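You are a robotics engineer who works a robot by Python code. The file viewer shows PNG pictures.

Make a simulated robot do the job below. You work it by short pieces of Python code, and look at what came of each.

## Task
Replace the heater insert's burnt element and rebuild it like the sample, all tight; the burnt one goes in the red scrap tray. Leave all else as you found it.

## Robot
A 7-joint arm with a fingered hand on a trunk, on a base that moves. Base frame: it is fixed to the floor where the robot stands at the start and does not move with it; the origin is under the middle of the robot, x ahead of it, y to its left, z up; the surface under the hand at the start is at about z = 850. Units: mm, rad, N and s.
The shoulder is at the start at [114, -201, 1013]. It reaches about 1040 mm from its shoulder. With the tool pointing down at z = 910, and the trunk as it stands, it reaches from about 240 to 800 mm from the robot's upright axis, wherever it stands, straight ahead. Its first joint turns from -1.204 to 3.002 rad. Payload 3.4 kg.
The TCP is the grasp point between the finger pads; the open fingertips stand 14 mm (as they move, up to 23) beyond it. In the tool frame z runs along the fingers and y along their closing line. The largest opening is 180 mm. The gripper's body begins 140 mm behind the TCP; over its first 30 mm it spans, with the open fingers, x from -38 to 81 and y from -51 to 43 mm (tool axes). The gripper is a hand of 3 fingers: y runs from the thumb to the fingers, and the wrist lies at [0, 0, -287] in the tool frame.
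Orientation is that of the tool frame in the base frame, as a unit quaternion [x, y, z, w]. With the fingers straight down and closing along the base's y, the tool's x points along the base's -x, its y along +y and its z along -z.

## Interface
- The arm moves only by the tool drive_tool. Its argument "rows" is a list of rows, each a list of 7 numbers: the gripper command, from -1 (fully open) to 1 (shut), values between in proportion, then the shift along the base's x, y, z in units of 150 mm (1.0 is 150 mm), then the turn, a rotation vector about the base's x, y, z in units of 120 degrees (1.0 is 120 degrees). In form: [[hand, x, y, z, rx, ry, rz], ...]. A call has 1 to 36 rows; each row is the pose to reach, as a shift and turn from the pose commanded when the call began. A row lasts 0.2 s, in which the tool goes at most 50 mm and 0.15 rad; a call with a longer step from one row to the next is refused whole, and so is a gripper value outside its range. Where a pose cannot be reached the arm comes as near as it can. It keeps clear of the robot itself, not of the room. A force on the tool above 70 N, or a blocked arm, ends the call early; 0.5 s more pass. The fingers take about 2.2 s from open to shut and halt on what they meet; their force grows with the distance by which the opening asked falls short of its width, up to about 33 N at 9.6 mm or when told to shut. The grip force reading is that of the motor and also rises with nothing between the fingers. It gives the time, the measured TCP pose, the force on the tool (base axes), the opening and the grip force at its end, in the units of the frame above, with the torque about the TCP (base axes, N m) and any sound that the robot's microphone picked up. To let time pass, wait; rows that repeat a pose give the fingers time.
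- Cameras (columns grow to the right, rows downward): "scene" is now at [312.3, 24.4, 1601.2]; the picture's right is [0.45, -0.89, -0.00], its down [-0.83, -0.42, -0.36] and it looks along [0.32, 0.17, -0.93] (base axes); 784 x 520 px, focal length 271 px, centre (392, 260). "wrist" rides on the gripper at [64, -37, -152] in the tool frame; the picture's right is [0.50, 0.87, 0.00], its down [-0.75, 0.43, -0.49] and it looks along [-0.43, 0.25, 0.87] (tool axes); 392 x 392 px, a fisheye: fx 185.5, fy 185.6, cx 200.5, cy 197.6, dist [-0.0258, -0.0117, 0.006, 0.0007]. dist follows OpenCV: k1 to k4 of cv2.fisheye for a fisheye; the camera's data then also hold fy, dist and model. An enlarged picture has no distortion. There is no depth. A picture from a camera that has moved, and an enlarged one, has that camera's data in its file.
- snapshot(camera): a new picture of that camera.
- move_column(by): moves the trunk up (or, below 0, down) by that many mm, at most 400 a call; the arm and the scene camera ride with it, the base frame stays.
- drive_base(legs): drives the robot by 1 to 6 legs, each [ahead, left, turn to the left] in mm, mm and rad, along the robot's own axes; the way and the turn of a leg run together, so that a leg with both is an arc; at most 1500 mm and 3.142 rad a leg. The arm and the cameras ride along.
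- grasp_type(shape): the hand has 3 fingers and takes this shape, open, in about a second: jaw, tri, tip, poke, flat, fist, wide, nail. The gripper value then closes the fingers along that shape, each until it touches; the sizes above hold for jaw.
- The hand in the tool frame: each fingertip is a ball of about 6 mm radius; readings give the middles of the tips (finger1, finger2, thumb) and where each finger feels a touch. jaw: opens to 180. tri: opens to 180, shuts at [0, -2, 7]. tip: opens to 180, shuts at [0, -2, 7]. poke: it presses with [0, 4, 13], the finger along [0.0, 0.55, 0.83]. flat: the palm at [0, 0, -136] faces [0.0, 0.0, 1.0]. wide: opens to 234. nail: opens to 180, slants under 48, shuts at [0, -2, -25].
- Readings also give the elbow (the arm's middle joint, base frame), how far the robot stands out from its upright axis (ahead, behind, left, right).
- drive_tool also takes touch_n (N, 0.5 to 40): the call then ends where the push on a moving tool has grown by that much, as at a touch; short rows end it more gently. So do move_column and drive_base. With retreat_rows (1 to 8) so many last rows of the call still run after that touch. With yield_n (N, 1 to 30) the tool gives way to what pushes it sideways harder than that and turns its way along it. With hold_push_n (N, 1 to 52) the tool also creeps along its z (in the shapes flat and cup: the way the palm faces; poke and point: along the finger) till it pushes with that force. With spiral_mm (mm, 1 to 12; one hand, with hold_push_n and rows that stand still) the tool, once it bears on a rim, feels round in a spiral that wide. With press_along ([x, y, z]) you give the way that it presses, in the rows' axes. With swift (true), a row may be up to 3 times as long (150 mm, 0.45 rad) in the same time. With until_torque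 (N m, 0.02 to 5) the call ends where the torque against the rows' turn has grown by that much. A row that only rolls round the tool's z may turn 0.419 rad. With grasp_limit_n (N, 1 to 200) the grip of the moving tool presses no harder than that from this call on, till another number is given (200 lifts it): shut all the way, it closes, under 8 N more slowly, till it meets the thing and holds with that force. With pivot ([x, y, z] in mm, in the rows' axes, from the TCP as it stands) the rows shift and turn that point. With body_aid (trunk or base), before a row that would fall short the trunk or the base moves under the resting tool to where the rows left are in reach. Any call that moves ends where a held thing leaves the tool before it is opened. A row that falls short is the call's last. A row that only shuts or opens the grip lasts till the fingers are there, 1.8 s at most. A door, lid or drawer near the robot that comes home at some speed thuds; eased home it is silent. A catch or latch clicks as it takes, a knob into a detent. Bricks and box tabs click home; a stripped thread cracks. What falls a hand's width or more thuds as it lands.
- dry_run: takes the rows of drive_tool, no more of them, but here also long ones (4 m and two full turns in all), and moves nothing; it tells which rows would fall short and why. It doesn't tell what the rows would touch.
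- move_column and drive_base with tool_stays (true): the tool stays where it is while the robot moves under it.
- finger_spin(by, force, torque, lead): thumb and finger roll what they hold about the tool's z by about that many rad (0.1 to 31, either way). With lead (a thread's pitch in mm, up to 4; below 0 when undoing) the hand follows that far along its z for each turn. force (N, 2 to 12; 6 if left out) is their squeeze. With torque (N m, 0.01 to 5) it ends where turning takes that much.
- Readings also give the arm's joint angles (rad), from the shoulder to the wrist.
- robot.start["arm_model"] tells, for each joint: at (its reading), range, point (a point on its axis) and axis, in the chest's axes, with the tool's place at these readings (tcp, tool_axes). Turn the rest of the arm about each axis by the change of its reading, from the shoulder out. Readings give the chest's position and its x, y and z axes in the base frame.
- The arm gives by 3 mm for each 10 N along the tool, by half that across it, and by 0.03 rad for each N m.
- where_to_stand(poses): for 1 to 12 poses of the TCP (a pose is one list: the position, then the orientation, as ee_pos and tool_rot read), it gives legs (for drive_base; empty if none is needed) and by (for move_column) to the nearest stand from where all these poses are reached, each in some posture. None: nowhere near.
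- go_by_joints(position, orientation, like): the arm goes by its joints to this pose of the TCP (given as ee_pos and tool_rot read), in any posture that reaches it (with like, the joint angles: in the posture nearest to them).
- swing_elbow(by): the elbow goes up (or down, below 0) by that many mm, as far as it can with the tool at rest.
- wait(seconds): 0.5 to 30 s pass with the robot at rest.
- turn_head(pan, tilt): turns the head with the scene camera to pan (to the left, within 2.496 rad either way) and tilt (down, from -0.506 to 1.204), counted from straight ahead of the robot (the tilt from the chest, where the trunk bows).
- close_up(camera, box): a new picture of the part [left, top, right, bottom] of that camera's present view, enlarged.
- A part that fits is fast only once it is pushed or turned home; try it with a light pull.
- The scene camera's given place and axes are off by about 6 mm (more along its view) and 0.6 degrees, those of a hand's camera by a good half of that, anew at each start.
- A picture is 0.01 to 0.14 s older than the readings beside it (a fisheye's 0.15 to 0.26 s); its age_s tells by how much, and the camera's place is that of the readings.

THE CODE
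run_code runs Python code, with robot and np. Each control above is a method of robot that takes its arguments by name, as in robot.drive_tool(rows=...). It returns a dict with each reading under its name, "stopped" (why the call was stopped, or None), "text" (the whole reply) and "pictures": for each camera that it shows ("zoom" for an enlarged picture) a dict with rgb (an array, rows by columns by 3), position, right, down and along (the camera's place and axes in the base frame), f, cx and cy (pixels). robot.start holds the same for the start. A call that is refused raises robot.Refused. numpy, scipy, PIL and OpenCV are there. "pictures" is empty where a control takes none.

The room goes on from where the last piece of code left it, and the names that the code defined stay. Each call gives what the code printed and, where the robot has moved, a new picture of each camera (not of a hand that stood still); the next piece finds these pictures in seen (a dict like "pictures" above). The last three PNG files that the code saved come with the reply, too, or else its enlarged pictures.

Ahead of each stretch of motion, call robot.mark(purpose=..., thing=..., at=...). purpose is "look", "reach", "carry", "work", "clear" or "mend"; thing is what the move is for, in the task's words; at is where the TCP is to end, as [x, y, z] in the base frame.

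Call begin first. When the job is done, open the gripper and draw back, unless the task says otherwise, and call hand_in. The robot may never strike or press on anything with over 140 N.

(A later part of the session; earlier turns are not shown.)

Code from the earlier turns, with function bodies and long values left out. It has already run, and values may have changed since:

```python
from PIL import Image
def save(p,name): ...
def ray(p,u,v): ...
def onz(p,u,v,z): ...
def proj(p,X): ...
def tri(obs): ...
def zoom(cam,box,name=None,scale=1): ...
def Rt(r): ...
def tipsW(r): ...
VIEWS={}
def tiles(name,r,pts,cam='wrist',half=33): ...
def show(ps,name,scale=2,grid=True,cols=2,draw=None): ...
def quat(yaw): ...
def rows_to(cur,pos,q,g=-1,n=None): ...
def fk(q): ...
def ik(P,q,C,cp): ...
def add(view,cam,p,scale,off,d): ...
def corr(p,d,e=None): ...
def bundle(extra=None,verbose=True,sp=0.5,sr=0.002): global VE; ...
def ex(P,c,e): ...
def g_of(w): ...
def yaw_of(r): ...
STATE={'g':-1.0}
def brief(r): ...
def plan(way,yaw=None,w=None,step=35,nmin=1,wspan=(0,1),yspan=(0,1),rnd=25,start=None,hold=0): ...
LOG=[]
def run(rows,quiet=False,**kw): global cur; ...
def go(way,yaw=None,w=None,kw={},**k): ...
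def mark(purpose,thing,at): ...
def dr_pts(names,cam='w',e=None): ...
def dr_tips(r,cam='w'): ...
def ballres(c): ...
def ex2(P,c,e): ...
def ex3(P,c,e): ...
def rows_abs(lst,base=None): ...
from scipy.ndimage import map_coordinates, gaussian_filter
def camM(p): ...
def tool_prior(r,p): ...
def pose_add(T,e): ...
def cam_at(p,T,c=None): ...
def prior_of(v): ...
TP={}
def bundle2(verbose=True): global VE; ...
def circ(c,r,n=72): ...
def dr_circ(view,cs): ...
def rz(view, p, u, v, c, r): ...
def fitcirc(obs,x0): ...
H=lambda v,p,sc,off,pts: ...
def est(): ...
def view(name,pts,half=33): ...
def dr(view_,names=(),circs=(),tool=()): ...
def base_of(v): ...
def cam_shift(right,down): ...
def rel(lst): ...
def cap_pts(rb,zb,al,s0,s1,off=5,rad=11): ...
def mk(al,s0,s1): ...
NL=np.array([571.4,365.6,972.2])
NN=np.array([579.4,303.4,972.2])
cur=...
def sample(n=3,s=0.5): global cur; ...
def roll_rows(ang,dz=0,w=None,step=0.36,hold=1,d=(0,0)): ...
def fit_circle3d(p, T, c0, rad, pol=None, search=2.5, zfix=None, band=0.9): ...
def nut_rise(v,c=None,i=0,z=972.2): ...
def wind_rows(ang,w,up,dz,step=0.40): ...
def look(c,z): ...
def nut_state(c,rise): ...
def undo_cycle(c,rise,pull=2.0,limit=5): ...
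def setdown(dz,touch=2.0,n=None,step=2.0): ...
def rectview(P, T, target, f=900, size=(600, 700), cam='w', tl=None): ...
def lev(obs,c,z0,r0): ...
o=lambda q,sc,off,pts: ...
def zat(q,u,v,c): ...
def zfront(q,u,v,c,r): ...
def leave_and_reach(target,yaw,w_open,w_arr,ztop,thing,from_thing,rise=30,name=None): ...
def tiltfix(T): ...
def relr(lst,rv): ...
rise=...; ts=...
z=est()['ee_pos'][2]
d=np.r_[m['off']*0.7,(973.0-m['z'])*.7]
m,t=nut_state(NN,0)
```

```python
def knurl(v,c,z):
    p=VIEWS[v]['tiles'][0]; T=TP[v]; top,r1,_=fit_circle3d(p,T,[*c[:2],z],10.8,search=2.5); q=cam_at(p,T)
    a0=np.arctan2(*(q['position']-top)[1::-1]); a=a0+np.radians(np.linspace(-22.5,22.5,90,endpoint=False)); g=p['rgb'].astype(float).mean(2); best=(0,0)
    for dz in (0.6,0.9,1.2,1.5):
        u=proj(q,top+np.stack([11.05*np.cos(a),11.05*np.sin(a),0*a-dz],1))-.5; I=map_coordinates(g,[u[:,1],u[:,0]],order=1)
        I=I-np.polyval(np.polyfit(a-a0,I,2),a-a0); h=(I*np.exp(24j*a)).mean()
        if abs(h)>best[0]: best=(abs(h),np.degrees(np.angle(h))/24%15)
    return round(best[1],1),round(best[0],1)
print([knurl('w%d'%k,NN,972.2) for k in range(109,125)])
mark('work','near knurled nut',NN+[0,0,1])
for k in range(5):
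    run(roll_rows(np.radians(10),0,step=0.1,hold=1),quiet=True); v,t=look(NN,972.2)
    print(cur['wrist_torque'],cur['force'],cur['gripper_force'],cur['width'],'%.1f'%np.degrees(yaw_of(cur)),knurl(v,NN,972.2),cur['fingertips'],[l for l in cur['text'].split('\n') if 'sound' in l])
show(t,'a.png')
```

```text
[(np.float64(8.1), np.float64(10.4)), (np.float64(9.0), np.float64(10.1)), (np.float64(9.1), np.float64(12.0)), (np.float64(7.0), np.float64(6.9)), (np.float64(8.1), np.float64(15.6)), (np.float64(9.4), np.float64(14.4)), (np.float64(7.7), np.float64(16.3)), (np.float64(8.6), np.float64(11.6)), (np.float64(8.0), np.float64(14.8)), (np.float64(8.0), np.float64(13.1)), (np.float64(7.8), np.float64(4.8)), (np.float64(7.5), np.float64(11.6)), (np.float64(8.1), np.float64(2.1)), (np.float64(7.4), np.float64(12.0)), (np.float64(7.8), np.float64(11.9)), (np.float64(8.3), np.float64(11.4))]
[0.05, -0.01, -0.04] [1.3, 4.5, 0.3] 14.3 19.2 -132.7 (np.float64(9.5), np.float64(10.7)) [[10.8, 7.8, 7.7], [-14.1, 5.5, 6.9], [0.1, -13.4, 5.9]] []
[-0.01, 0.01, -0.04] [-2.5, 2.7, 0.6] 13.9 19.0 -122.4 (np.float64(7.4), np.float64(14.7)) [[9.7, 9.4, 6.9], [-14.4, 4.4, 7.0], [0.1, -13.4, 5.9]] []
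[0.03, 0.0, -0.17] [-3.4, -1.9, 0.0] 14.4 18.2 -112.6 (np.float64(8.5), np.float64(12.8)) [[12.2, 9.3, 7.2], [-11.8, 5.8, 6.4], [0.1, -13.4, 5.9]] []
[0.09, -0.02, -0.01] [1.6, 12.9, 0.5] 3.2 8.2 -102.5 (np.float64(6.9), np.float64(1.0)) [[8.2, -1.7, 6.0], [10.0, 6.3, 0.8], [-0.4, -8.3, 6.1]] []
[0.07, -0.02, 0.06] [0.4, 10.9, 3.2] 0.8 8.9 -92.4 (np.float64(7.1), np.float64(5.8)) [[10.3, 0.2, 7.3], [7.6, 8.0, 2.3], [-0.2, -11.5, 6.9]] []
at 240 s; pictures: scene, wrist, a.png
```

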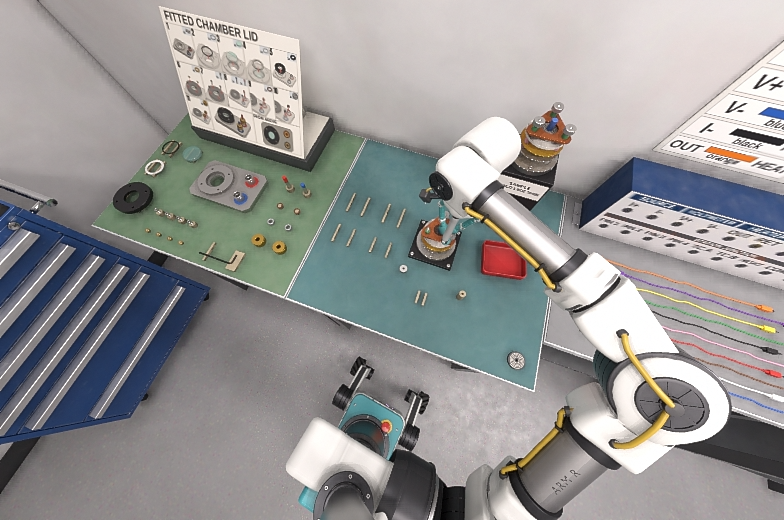

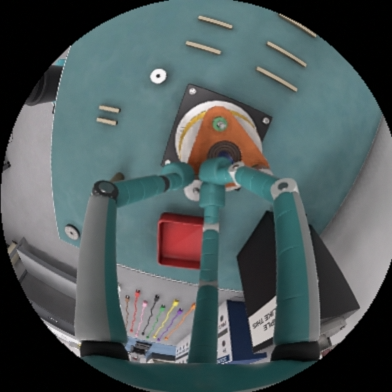

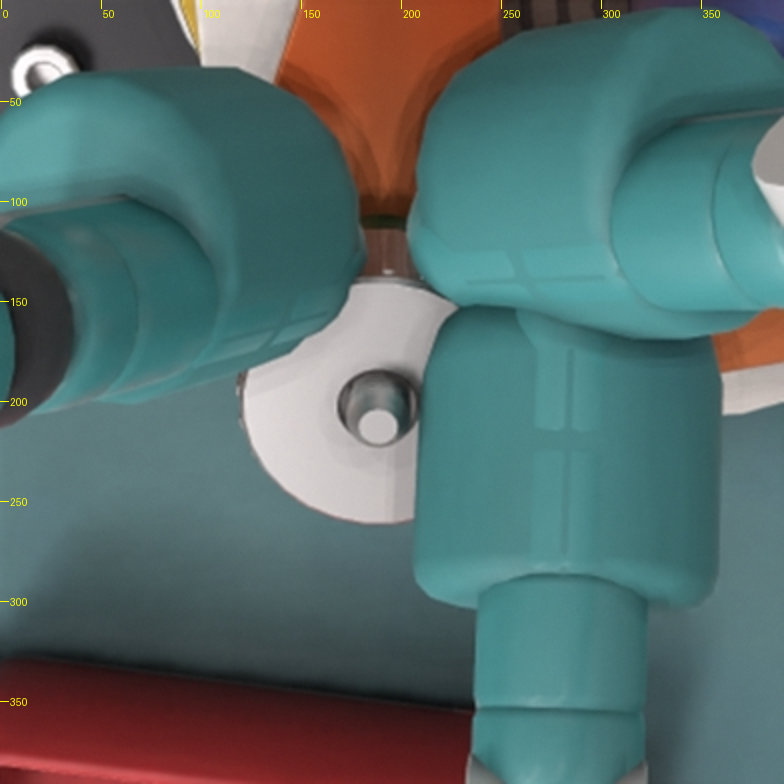

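```python
mark('mend','near knurled nut',NN+[0,0,16])
run(rel([(24,(0,0,3)),(32,(0,0,10)),(32,(0,0,15)),(32,(0,0,15))]),grasp_limit_n=8)
def knurl_i(v,c,z,i):
    VIEWS['tmp']=dict(tiles=[VIEWS[v]['tiles'][i]]); TP['tmp']=TP[v]; return knurl('tmp',c,z)
for v,i in [('w2',0),('w4',0),('w5',0),('w7',2),('w26',0),('w28',0),('w29',0),('w30',0),('w31',0),('w32',0),('w33',0),('w34',0),('w35',0),('w36',0)]: print(v,knurl_i(v,NL,972.2,i),'%.0f'%np.degrees(yaw_of(VIEWS[v]['r'])))
m,t=nut_state(NN,0); print(m,knurl(m['v'],NN,972.2)); show(t,'a.png')
```

```text
t 242.3 pos [578.9, 304.9, 987.8] yaw -92.6 tilt [ 1.4 -1.4] F [0.3, -0.7, 0.7] T [0.04, 0.0, 0.0] w 34.3 gf 0.0 stop None
    fingertips: [[19.2, 11.5, 7.0], [-18.8, 11.0, 6.7], [0.5, -22.9, 6.8]]
    joints allow a turn about the tool's z of: [2.094, -4.363]
w2 (np.float64(6.7), np.float64(16.8)) -22
w4 (np.float64(6.4), np.float64(17.1)) -23
w5 (np.float64(7.4), np.float64(16.1)) -23
w7 (np.float64(13.6), np.float64(22.8)) 37
w26 (np.float64(12.1), np.float64(11.2)) -143
w28 (np.float64(0.0), np.float64(12.6)) -143
w29 (np.float64(13.7), np.float64(5.5)) -143
w30 (np.float64(14.0), np.float64(15.0)) -143
w31 (np.float64(14.7), np.float64(13.9)) -143
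w32 (np.float64(6.5), np.float64(24.6)) 97
w33 (np.float64(7.4), np.float64(11.8)) 145
w34 (np.float64(5.0), np.float64(11.4)) -143
w35 (np.float64(2.2), np.float64(15.4)) -110
w36 (np.float64(10.1), np.float64(19.8)) 145
{'rise': np.float64(0.74), 'side': np.float64(0.11), 'r1': np.float64(10.72), 'r2': np.float64(1.4), 'tip': array([578.66, 304.84]), 'off': array([-0.98,  0.23]), 'z': np.float64(987.4763802449899), 'v': 'w130'} (np.float64(7.9), np.float64(10.9))
at 242 s; pictures: scene, wrist, a.png
```

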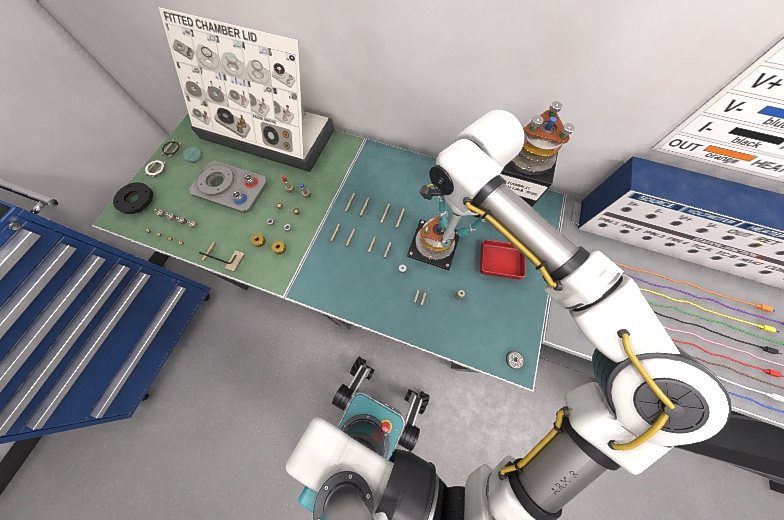

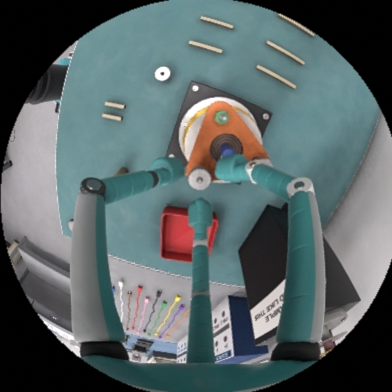

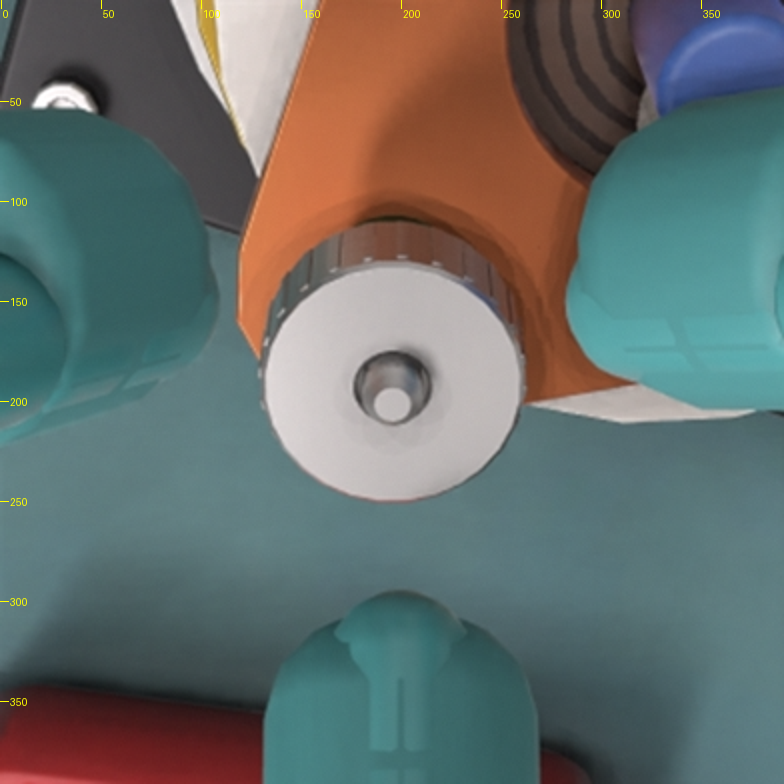

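```python
mark('work','near knurled nut',NN+[0,0,1])
b=base_of(m['v']); tg=np.r_[b['ee_pos'][:2]+m['off']*.6,973.0]
go([[*tg[:2],986],tg],np.radians(-142.5),29,yspan=(0,.35),wspan=(.6,1),rnd=1,start=b,hold=1,nmin=12) if False else None
rows=roll_rows(np.radians(-50),0,hold=0,d=m['off']*.6)
for z in (-4,-9,-13,973.0-m['z'],973.0-m['z']): rows.append([g_of(32),*rows[-1][1:3],z/150,*rows[-1][4:]])
run([[float(x) for x in r_] for r_ in rows])
m,t=nut_state(NN,0); print(m)
d=np.r_[m['off']*0.7,(973.0-m['z'])*.7]
run(rel([(28,d),(12,d),(12,d)]),grasp_limit_n=11)
def Ftool(r,key='force'): return (Rt(r).T@np.array(r.get(key,r['force']))).round(1)
M=Rt(cur); dy=M[:,1]*[1,1,0]
run(rel([(None,dy*2),(None,dy*3.5),(None,dy*3.5),(None,dy*3.5)])); print(Ftool(cur,'mean force'))
```

```text
t 244.3 pos [580.0, 304.4, 972.3] yaw -142.4 tilt [-7.   1.9] F [0.1, -0.7, 0.1] T [0.0, -0.01, 0.0] w 34.3 gf 0.0 stop None
    fingertips: [[19.2, 11.5, 7.0], [-18.8, 11.0, 6.7], [0.5, -22.9, 6.8]]
    joints allow a turn about the tool's z of: [1.222, -5.236]
{'rise': np.float64(0.46), 'side': np.float64(0.1), 'r1': np.float64(10.7), 'r2': np.float64(1.4), 'tip': array([579.57, 305.07]), 'off': array([-0.12,  0.52]), 'z': np.float64(972.1786820807724), 'v': 'w131'}
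t 245.9 pos [580.5, 303.4, 973.8] yaw -142.4 tilt [-6.3 -0. ] F [1.7, -0.5, -0.6] T [-0.01, 0.01, 0.01] w 24.3 gf 11.5 stop None
    mean force: [1.61, -1.31, -0.25]
    fingertips: [[12.7, 5.6, 6.0], [-13.7, 6.3, 5.7], [-0.1, -13.8, 5.2]]
    touch: [[9.7, 6.4, 6.4], [-10.8, 4.5, 5.9], [-0.8, -9.2, 4.5]]
    joints allow a turn about the tool's z of: [1.222, -5.236]
t 246.8 pos [581.4, 303.0, 973.4] yaw -142.3 tilt [-7.   1.8] F [-1.7, 2.9, -0.4] T [0.03, 0.05, -0.02] w 24.4 gf 11.1 stop None
    mean force: [-1.72, 1.81, 0.11]
    fingertips: [[11.9, 5.8, 6.7], [-13.2, 5.8, 6.0], [-0.6, -15.4, 4.9]]
    touch: [[8.0, 4.2, 6.7], [-9.8, 4.7, 6.1], [-0.9, -11.1, 4.7]]
    joints allow a turn about the tool's z of: [1.222, -5.236]
[-0.3 -2.5 -0.1]
at 247 s; pictures: scene, wrist, 509_zoom.png
```

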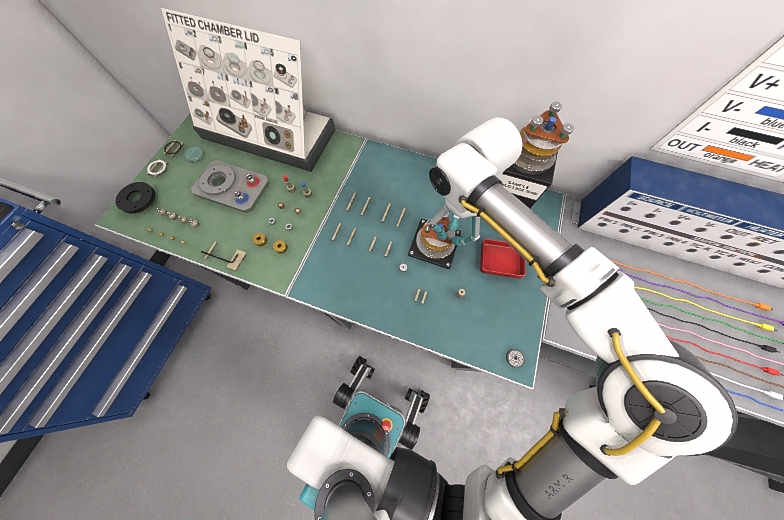

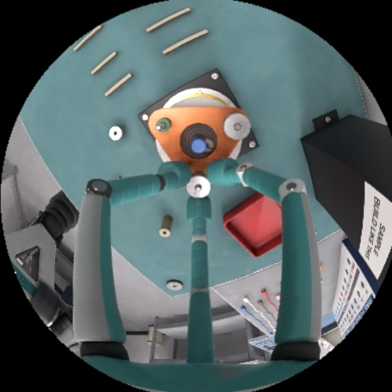

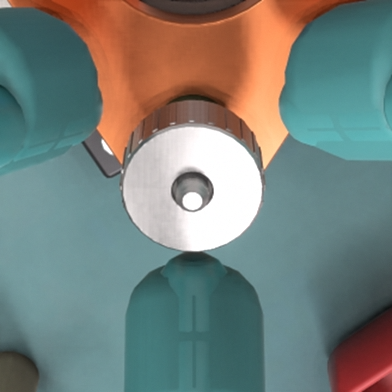

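```python
def txy(yaw,o): return np.array([-np.cos(yaw)*o[0]-np.sin(yaw)*o[1],-np.sin(yaw)*o[0]+np.cos(yaw)*o[1],0])
OFF=np.array([0,2.0])
def lean_turn(dth,o_new,n=2,dz=0,hold=1,**kw):
    global OFF
    y0=yaw_of(cur); rows=[]; o_new=np.array(o_new,float)
    for i in range(1,n+1):
        s=i/n; d=txy(y0+dth*s,OFF+(o_new-OFF)*s)-txy(y0,OFF)+[0,0,dz*s]
        rows.append([float(x) for x in [STATE['g'],*(d/150),0,0,dth*s/(2*np.pi/3)]])
    r=run(rows+[rows[-1]]*hold,quiet=True,**kw); OFF=o_new; return r
def report(c,z=972.2):
    v,t=look(c,z); k=knurl(v,c,z)
    print('yaw %.1f'%np.degrees(yaw_of(cur)),'z',cur['ee_pos'][2],'Tz',cur['wrist_torque'][2],'Ft',Ftool(cur),'gf',cur['gripper_force'],'w',cur['width'],'knurl',float(k[0]),float(k[1]),cur['fingertips'],[l for l in cur['text'].split('\n') if 'sound' in l],cur['stopped']); return t
ts=[]
for k in range(1,5):
    lean_turn(np.radians(9),(-1.5*k,2+1.6*k),grasp_limit_n=7); ts+=report(NN)
    if cur['fingertips'][1][0]>-5 or cur['fingertips'][0][0]<4: break
show(ts,'a.png')
```

```text
yaw -133.5 z 974.4 Tz -0.09 Ft [ 2.9 -3.9  0.4] gf 7.2 w 25.7 knurl 9.2 9.5 [[11.9, 5.8, 6.7], [-12.9, 5.3, 6.8], [-0.6, -17.4, 5.2]] [] None
yaw -124.6 z 973.7 Tz -0.03 Ft [ 1.6 -5.  -0.1] gf 6.8 w 24.9 knurl 9.1 14.1 [[13.2, 5.5, 5.1], [-11.2, 4.5, 5.1], [0.2, -19.4, 6.2]] [] None
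yaw -115.5 z 973.5 Tz -0.01 Ft [ 4.1 -3.2 -0.2] gf 7.2 w 25.8 knurl 8.6 12.6 [[13.6, 5.5, 5.6], [-10.2, 5.6, 4.7], [0.2, -19.4, 6.2]] [] None
yaw -106.7 z 974.5 Tz -0.05 Ft [ 5.2 -5.1  0.2] gf 7.1 w 27.3 knurl 8.0 16.1 [[13.2, 3.9, 5.4], [-8.8, 3.9, 4.3], [-0.6, -21.1, 6.7]] [] None
at 251 s; pictures: scene, wrist, a.png
```

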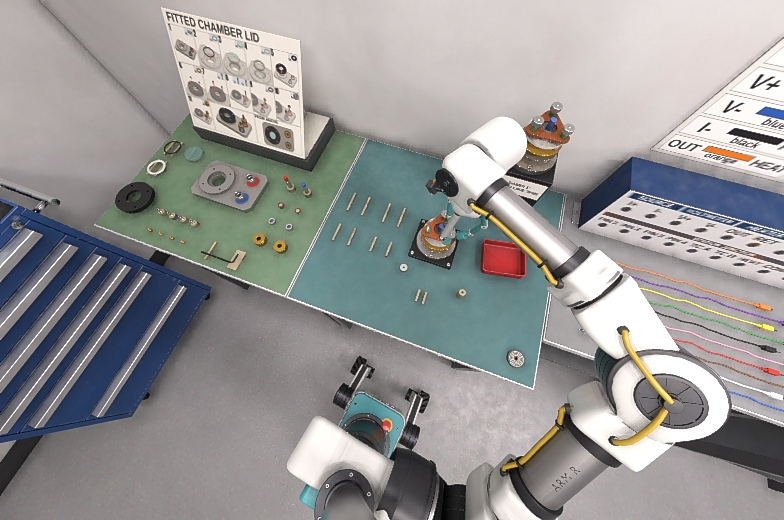

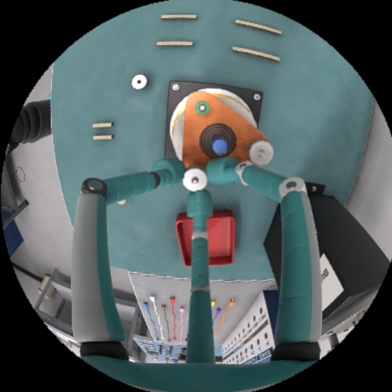

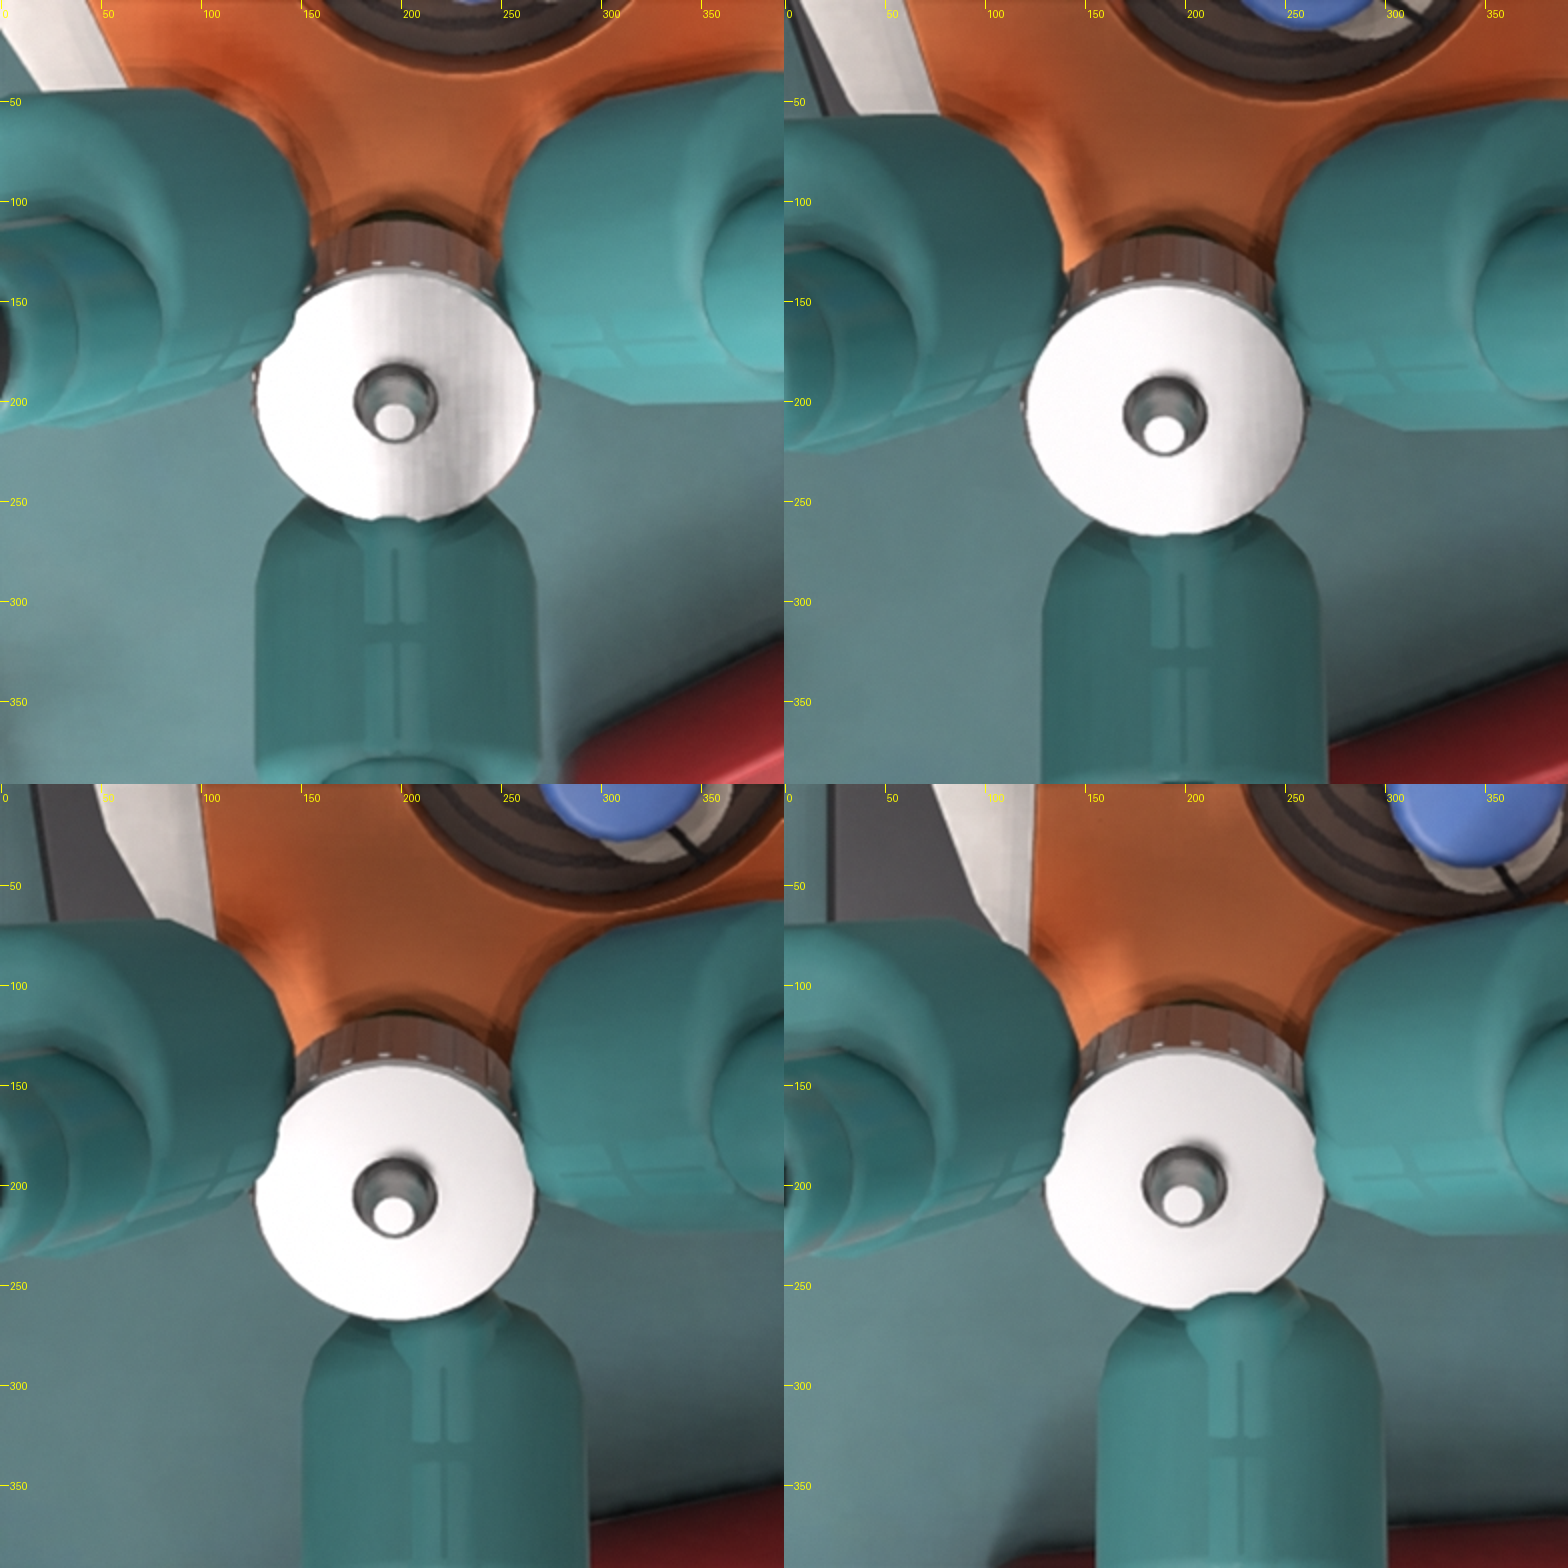

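```python
mark('mend','near knurled nut',NN+[0,0,1])
y0=yaw_of(cur); back=np.radians(-142.5)-y0; d=-txy(y0,OFF+[0,1.5])
rows=[[g_of(32),*(d/150*.5),0,0,0],[g_of(32),*(d/150),0,0,0]]+[[g_of(30),*(d/150),0,0,back*s/(2*np.pi/3)] for s in (.5,1,1)]
run([[float(x) for x in r_] for r_ in rows]); OFF=np.zeros(2)
m,t=nut_state(NN,0); print(m)
d=np.r_[m['off']*0.7,(973.0-m['z'])*.7]
run(rel([(26,d),(26,d)]))
mark('work','near knurled nut',NN+[0,0,1])
r=robot.finger_spin(by=-0.8,force=12); cur=r; LOG.append(r); brief(r)
t=report(NN); show(t,'a.png')
```

```text
t 252.5 pos [579.0, 302.8, 972.4] yaw -142.6 tilt [-1.9 -0.6] F [0.5, -3.1, 0.7] T [0.01, 0.0, 0.03] w 27.7 gf 0.0 stop None
    fingertips: [[15.6, 4.2, 5.3], [-11.4, 6.9, 4.9], [-0.7, -19.3, 5.8]]
    touch: [[9.3, 4.1, 5.0], [-9.1, 4.3, 5.2], -]
    joints allow a turn about the tool's z of: [1.222, -5.236]
{'rise': np.float64(0.68), 'side': np.float64(-0.13), 'r1': np.float64(10.58), 'r2': np.float64(1.4), 'tip': array([579.09, 304.65]), 'off': array([-0.29,  1.91]), 'z': np.float64(972.7437918849721), 'v': 'w136'}
t 253.1 pos [579.2, 304.7, 974.3] yaw -142.4 tilt [-1.9 -0.6] F [0.4, -0.4, 0.4] T [0.01, -0.04, -0.03] w 24.4 gf 0.1 stop None
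    fingertips: [[16.8, 10.0, 6.6], [-16.0, 9.3, 8.0], [0.0, -19.7, 7.3]]
    joints allow a turn about the tool's z of: [1.222, -5.236]
t 259.9 pos [579.7, 304.2, 974.3] yaw -96.8 tilt [-1.2  4.3] F [0.6, -0.4, 0.2] T [-0.03, 0.01, -0.01] w 26.0 gf 0.1 stop None
    mean force: [-0.66, -0.66, 1.78]
    fingertips: [[16.8, 10.0, 6.6], [-16.3, 9.7, 7.1], [0.0, -19.7, 7.3]]
    fingers rolled: -0.803
    strokes: 1
yaw -96.8 z 974.3 Tz -0.01 Ft [-0.3  0.6 -0.2] gf 0.1 w 26.0 knurl 11.7 18.7 [[16.8, 10.0, 6.6], [-16.3, 9.7, 7.1], [0.0, -19.7, 7.3]] [] None
at 260 s; pictures: scene, wrist, a.png
```

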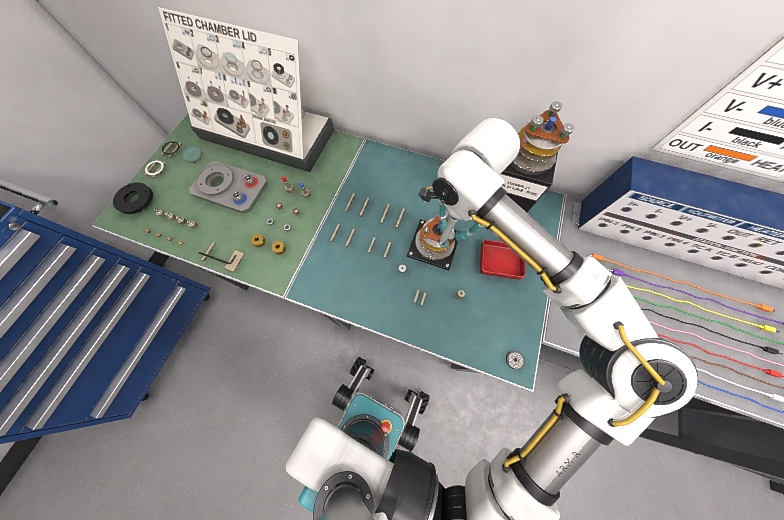

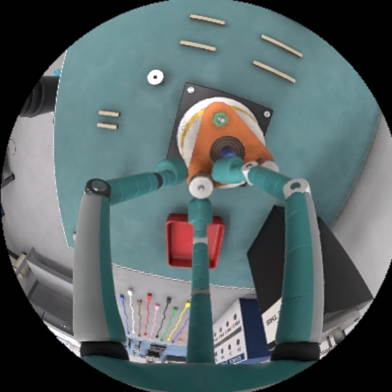

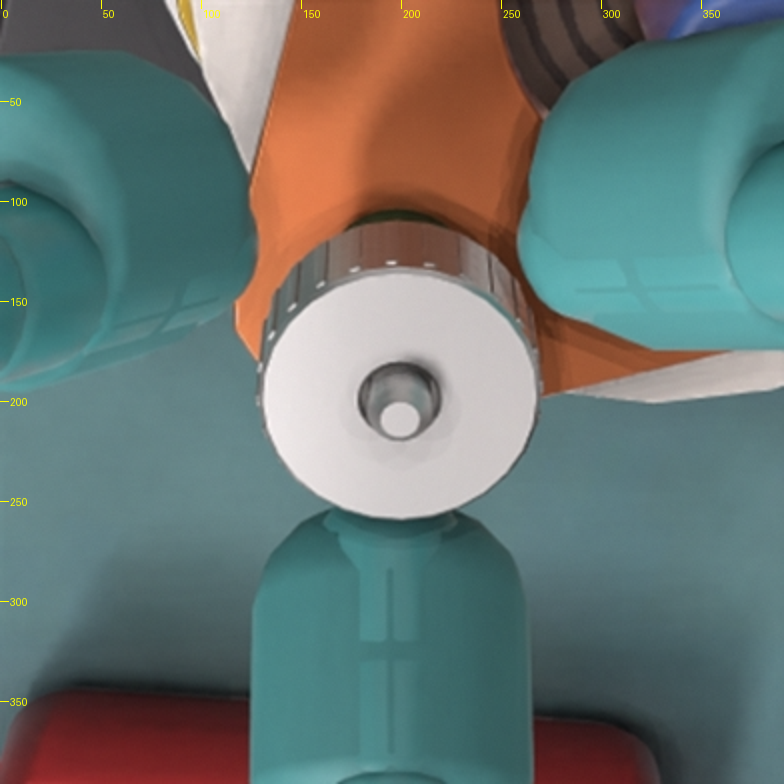

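```python
STATE['g']=g_of(26)
run(rel([(12,(0,0,-0.8)),(12,(0,0,-0.8))]),grasp_limit_n=8); sample(1)
ts=[]
for k in range(3):
    run(roll_rows(np.radians(11),0,step=0.1,hold=0),quiet=True); ts+=report(NN)
show(ts[-1:],'a.png')
```

```text
t 261.2 pos [578.1, 305.0, 973.2] yaw -96.7 tilt [1.7 4.2] F [1.2, 0.0, 0.5] T [-0.02, -0.03, 0.01] w 18.5 gf 5.3 stop None
    fingertips: [[12.7, 7.4, 6.7], [-11.8, 7.2, 6.7], [-0.2, -13.3, 6.0]]
    touch: [[9.3, 7.4, 7.0], [-11.0, 5.6, 6.9], [0.3, -7.9, 5.1]]
    joints allow a turn about the tool's z of: [2.094, -4.363]
  z 973.2 F [1.3, 0.1, 0.1] mean [1.29, -0.16, 0.05] w 19.3 gf 5.3 r [14.7 13.8 13.3] tz [6.7 6.7 6. ] touch [[9.3, 7.1, 5.7], [-11.8, 6.0, 7.1], [0.6, -7.9, 6.3]]
yaw -85.9 z 973.1 Tz -0.07 Ft [1.  0.1 0.3] gf 6.3 w 19.1 knurl 11.5 13.6 [[10.7, 8.3, 6.2], [-14.4, 7.2, 6.9], [-0.2, -13.3, 6.0]] [] None
yaw -74.9 z 973.1 Tz -0.15 Ft [ 0.8 -1.2  0. ] gf 7.8 w 19.2 knurl 10.8 15.1 [[10.8, 8.3, 5.5], [-13.3, 6.2, 6.7], [-0.2, -13.3, 6.0]] [] None
yaw -64.2 z 973.1 Tz -0.16 Ft [-2.1 -1.5 -0.7] gf 8.0 w 20.1 knurl 12.3 16.5 [[12.2, 7.2, 6.8], [-13.4, 5.3, 5.9], [-0.2, -13.3, 6.0]] [] None
at 265 s; pictures: scene, wrist, a.png
```

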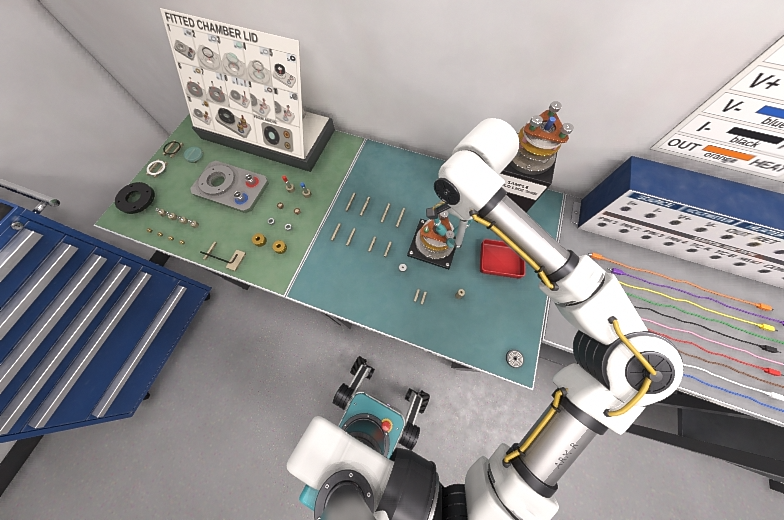

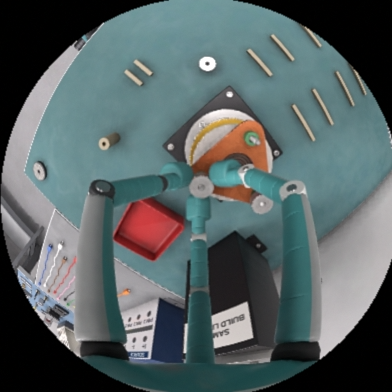

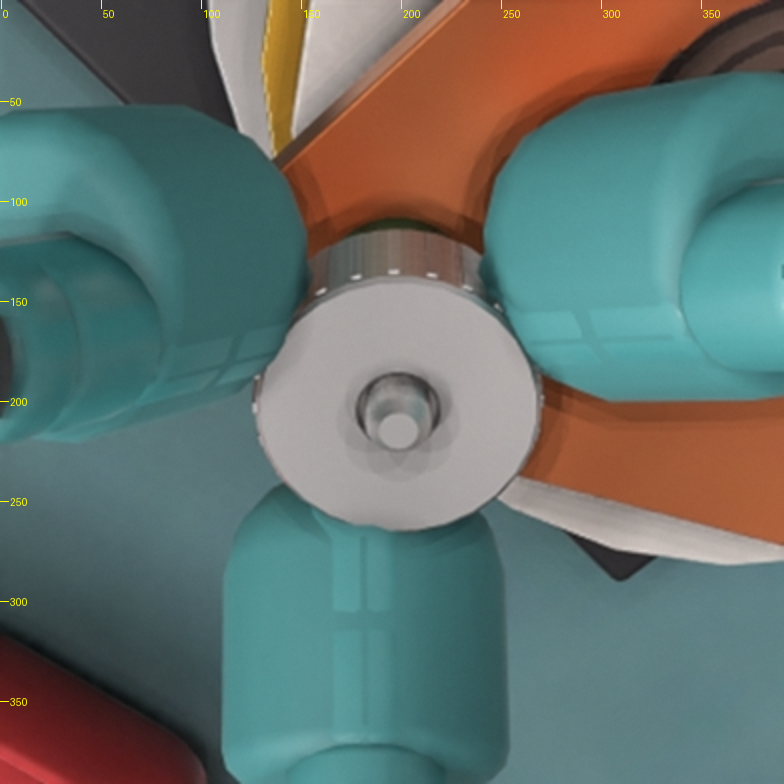

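```python
for k in range(2):
    run(roll_rows(np.radians(9),0,step=0.1,hold=0),quiet=True); ts+=report(NN)
show(ts[-2:],'a.png')
```

```text
yaw -55.4 z 972.9 Tz -0.18 Ft [-4.  -1.1  0.2] gf 8.3 w 19.9 knurl 12.0 19.3 [[11.6, 9.5, 7.3], [-12.9, 3.5, 5.8], [-0.2, -13.3, 6.0]] [] None
yaw -45.7 z 973.6 Tz 0.07 Ft [ 1.3  0.4 -2. ] gf 8.0 w 15.9 knurl 11.2 9.1 [[8.8, 0.3, 5.4], [-6.0, 11.5, 6.4], [-0.2, -11.0, 5.9]] [] None
at 267 s; pictures: scene, wrist, a.png
```

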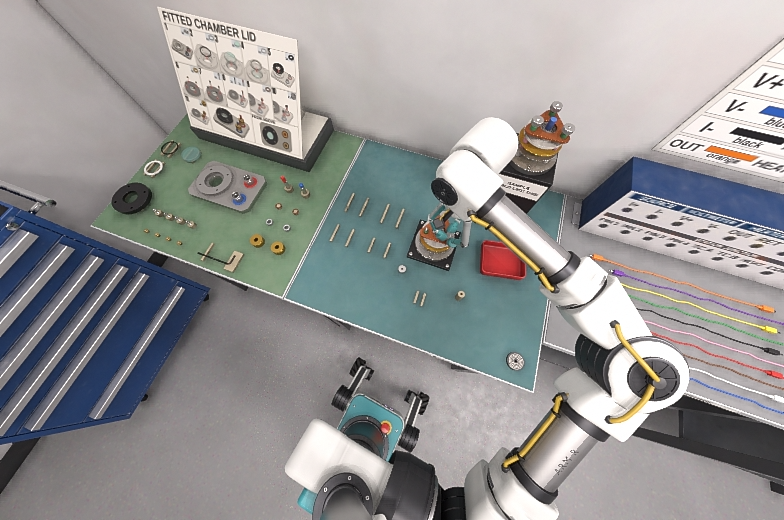

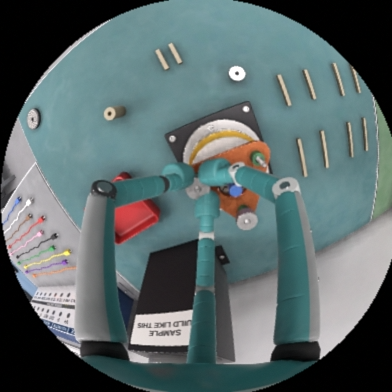

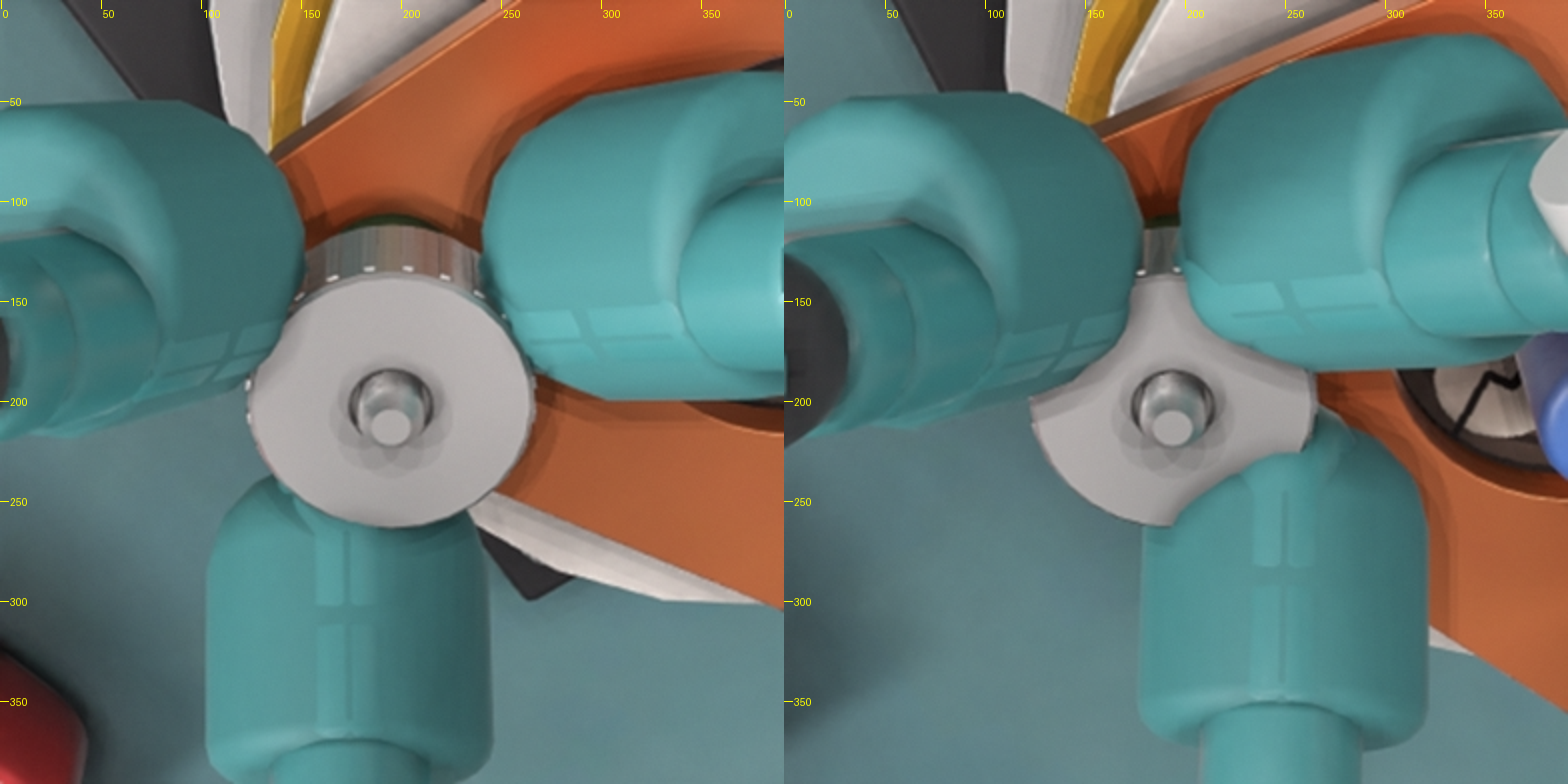

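```python
run(rel([(30,(0,0,0)),(30,(0,0,0))]))
m,t=nut_state(NN,0); print(m,knurl(m['v'],NN,972.2))
d=np.r_[m['off']*0.7,(973.0-m['z'])*.7]
run(rel([(26,d),(26,d)]),quiet=True)
r=robot.finger_spin(by=-0.8,force=12); cur=r; LOG.append(r); brief(r)
t=report(NN); print(nut_state(NN,0)[0]); show(t,'a.png')
```

```text
t 268.2 pos [579.0, 305.3, 972.9] yaw -45.9 tilt [-3.4 -2.9] F [1.0, -0.3, -0.8] T [0.0, 0.03, -0.01] w 30.6 gf 0.1 stop None
    mean force: [-0.41, 0.75, 1.01]
    fingertips: [[17.9, 10.2, 6.3], [-19.4, 11.6, 6.8], [0.0, -21.5, 6.7]]
    joints allow a turn about the tool's z of: [2.967, -3.491]
{'rise': np.float64(0.3), 'side': np.float64(-0.19), 'r1': np.float64(10.85), 'r2': np.float64(1.48), 'tip': array([579.75, 303.48]), 'off': array([ 1.56, -1.4 ]), 'z': np.float64(973.0868774912032), 'v': 'w143'} (np.float64(10.6), np.float64(19.2))
t 275.9 pos [579.1, 301.6, 972.7] yaw 0.1 tilt [4. 0.] F [-0.3, -0.6, 0.6] T [0.02, -0.03, -0.04] w 28.0 gf 0.0 stop None
    mean force: [-0.07, -1.06, 1.9]
    fingertips: [[16.8, 9.7, 7.8], [-18.5, 10.1, 7.2], [0.4, -20.4, 7.0]]
    fingers rolled: -0.803
    strokes: 1
yaw 0.1 z 972.7 Tz -0.04 Ft [ 0.3 -0.6 -0.6] gf 0.0 w 28.0 knurl 0.0 26.0 [[16.8, 9.7, 7.8], [-18.5, 10.1, 7.2], [0.4, -20.4, 7.0]] [] None
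{'rise': np.float64(0.07), 'side': np.float64(0.29), 'r1': np.float64(10.89), 'r2': np.float64(1.49), 'tip': array([580.12, 302.51]), 'off': array([ 1.47, -0.1 ]), 'z': np.float64(972.0541537526916), 'v': 'w145'}
at 276 s; pictures: scene, wrist, a.png
```

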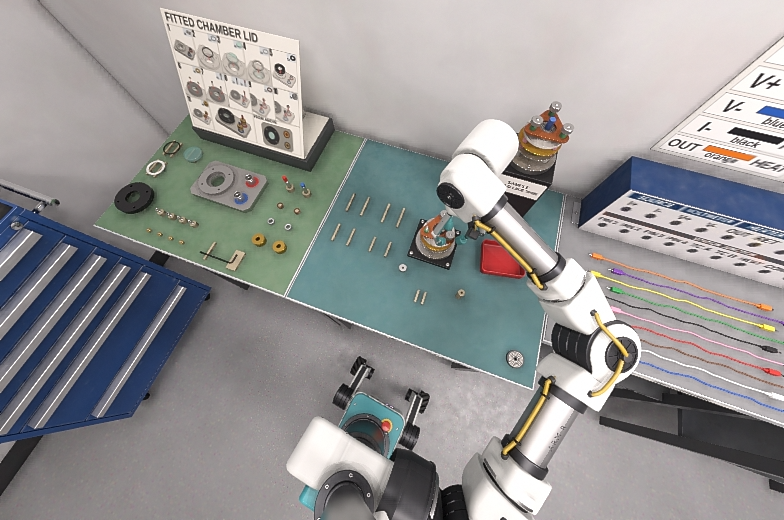

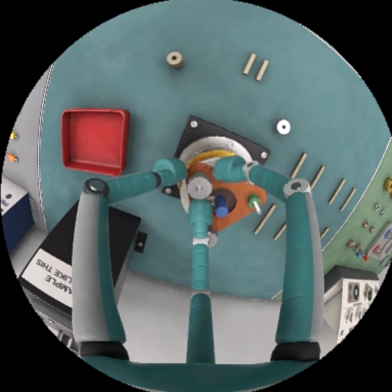

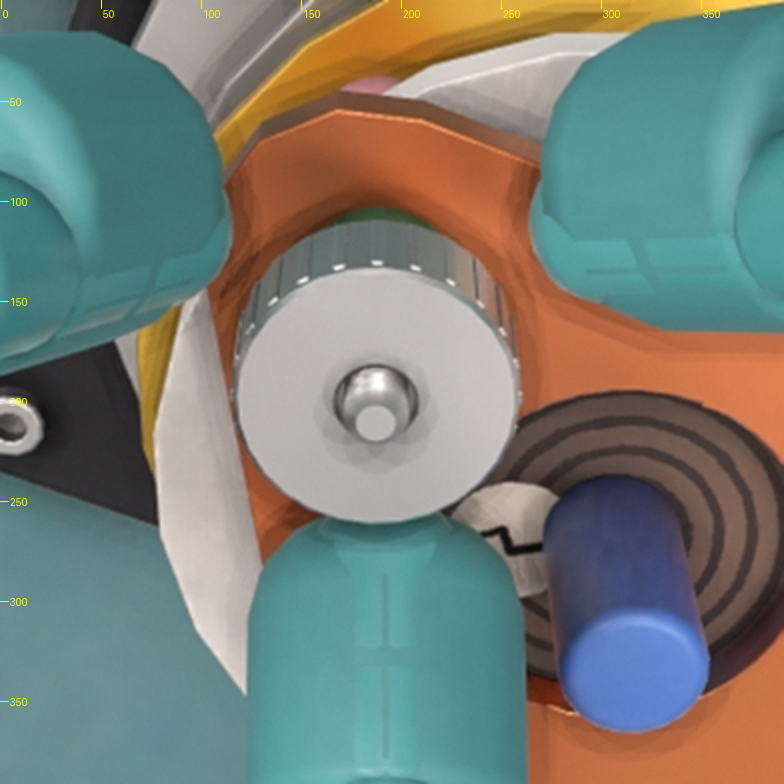

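```python
def spin_once(c,by=-0.8,force=12,zt=973.0,rise=0,**kw):
    global cur
    m,t=nut_state(c,rise); d=np.r_[m['off']*0.7,(zt-m['z'])*.7]
    if np.linalg.norm(d)>0.9: STATE['g']=g_of(cur['width']); run(rel([(None,d)]),quiet=True)
    r=robot.finger_spin(by=by,force=force,**kw); cur=r; LOG.append(r); STATE['g']=g_of(r['width'])
    print('off',m['off'],'t',r['t'],'mean F',r.get('mean force'),[l for l in r['text'].split('\n') if l.startswith(('fingers rolled','strokes','stopped','sound','turn','torque'))])
    t=report(c,972.2+rise); print('   rise',nut_state(c,rise)[0]['rise']); return t
t=spin_once(NN)
show(t,'a.png')
```

```text
off [ 1.47 -0.09] t 296.6 mean F [0.19, 0.16, -0.92] ['fingers rolled: -0.803', 'strokes: 2']
yaw 0.3 z 973.6 Tz 0.02 Ft [0.6 0.8 0.6] gf 0.1 w 23.8 knurl 2.9 24.2 [[14.8, 4.5, 6.0], [-15.9, 11.3, 7.9], [0.0, -12.8, 4.9]] [] None
   rise 0.12
at 297 s; pictures: scene, wrist, a.png
```

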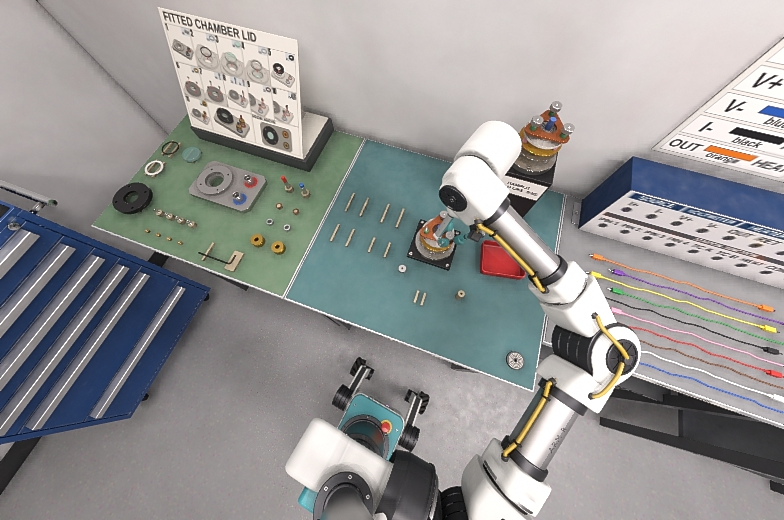

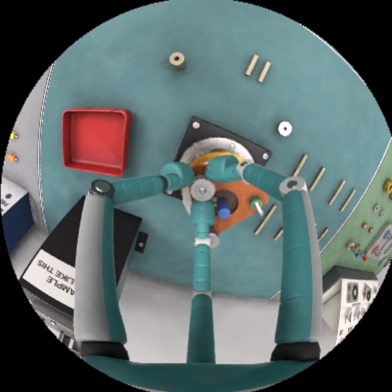

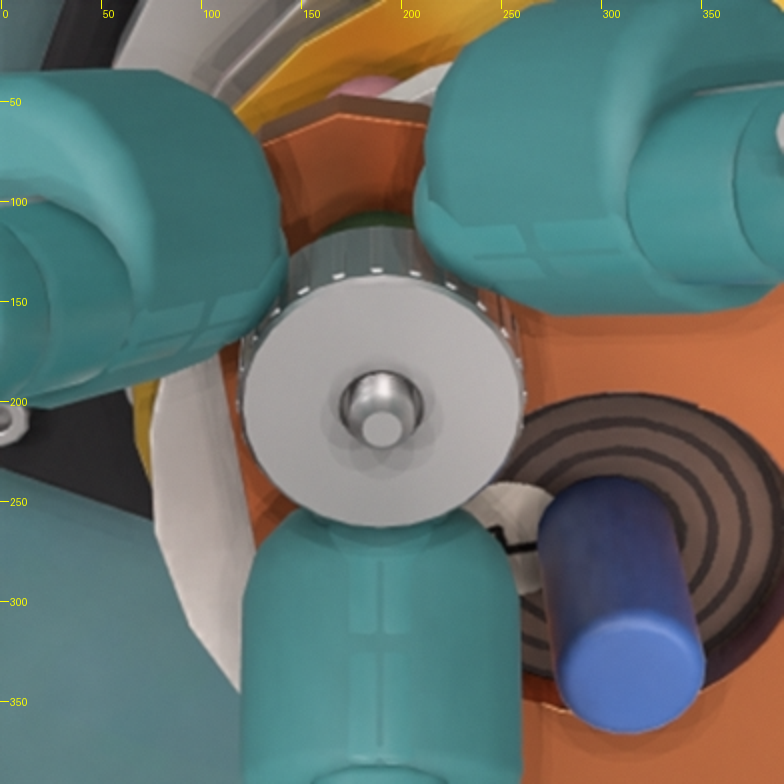

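```python
Ps=robot.snapshot(camera='scene')['pictures']['scene']; Pw=robot.snapshot(camera='wrist')['pictures']['wrist']
Image.fromarray(Ps['rgb']).resize((1568,1040),Image.BICUBIC).save('s.png'); Image.fromarray(Pw['rgb']).resize((980,980),Image.BICUBIC).save('w.png')
t=report(NN); show(t,'a.png')
```

```text
yaw 0.3 z 973.6 Tz 0.02 Ft [0.6 0.8 0.6] gf 0.1 w 23.8 knurl 2.9 25.0 [[14.8, 4.5, 6.0], [-15.9, 11.3, 7.9], [0.0, -12.8, 4.9]] [] None
at 297 s; pictures: s.png, w.png, a.png
```

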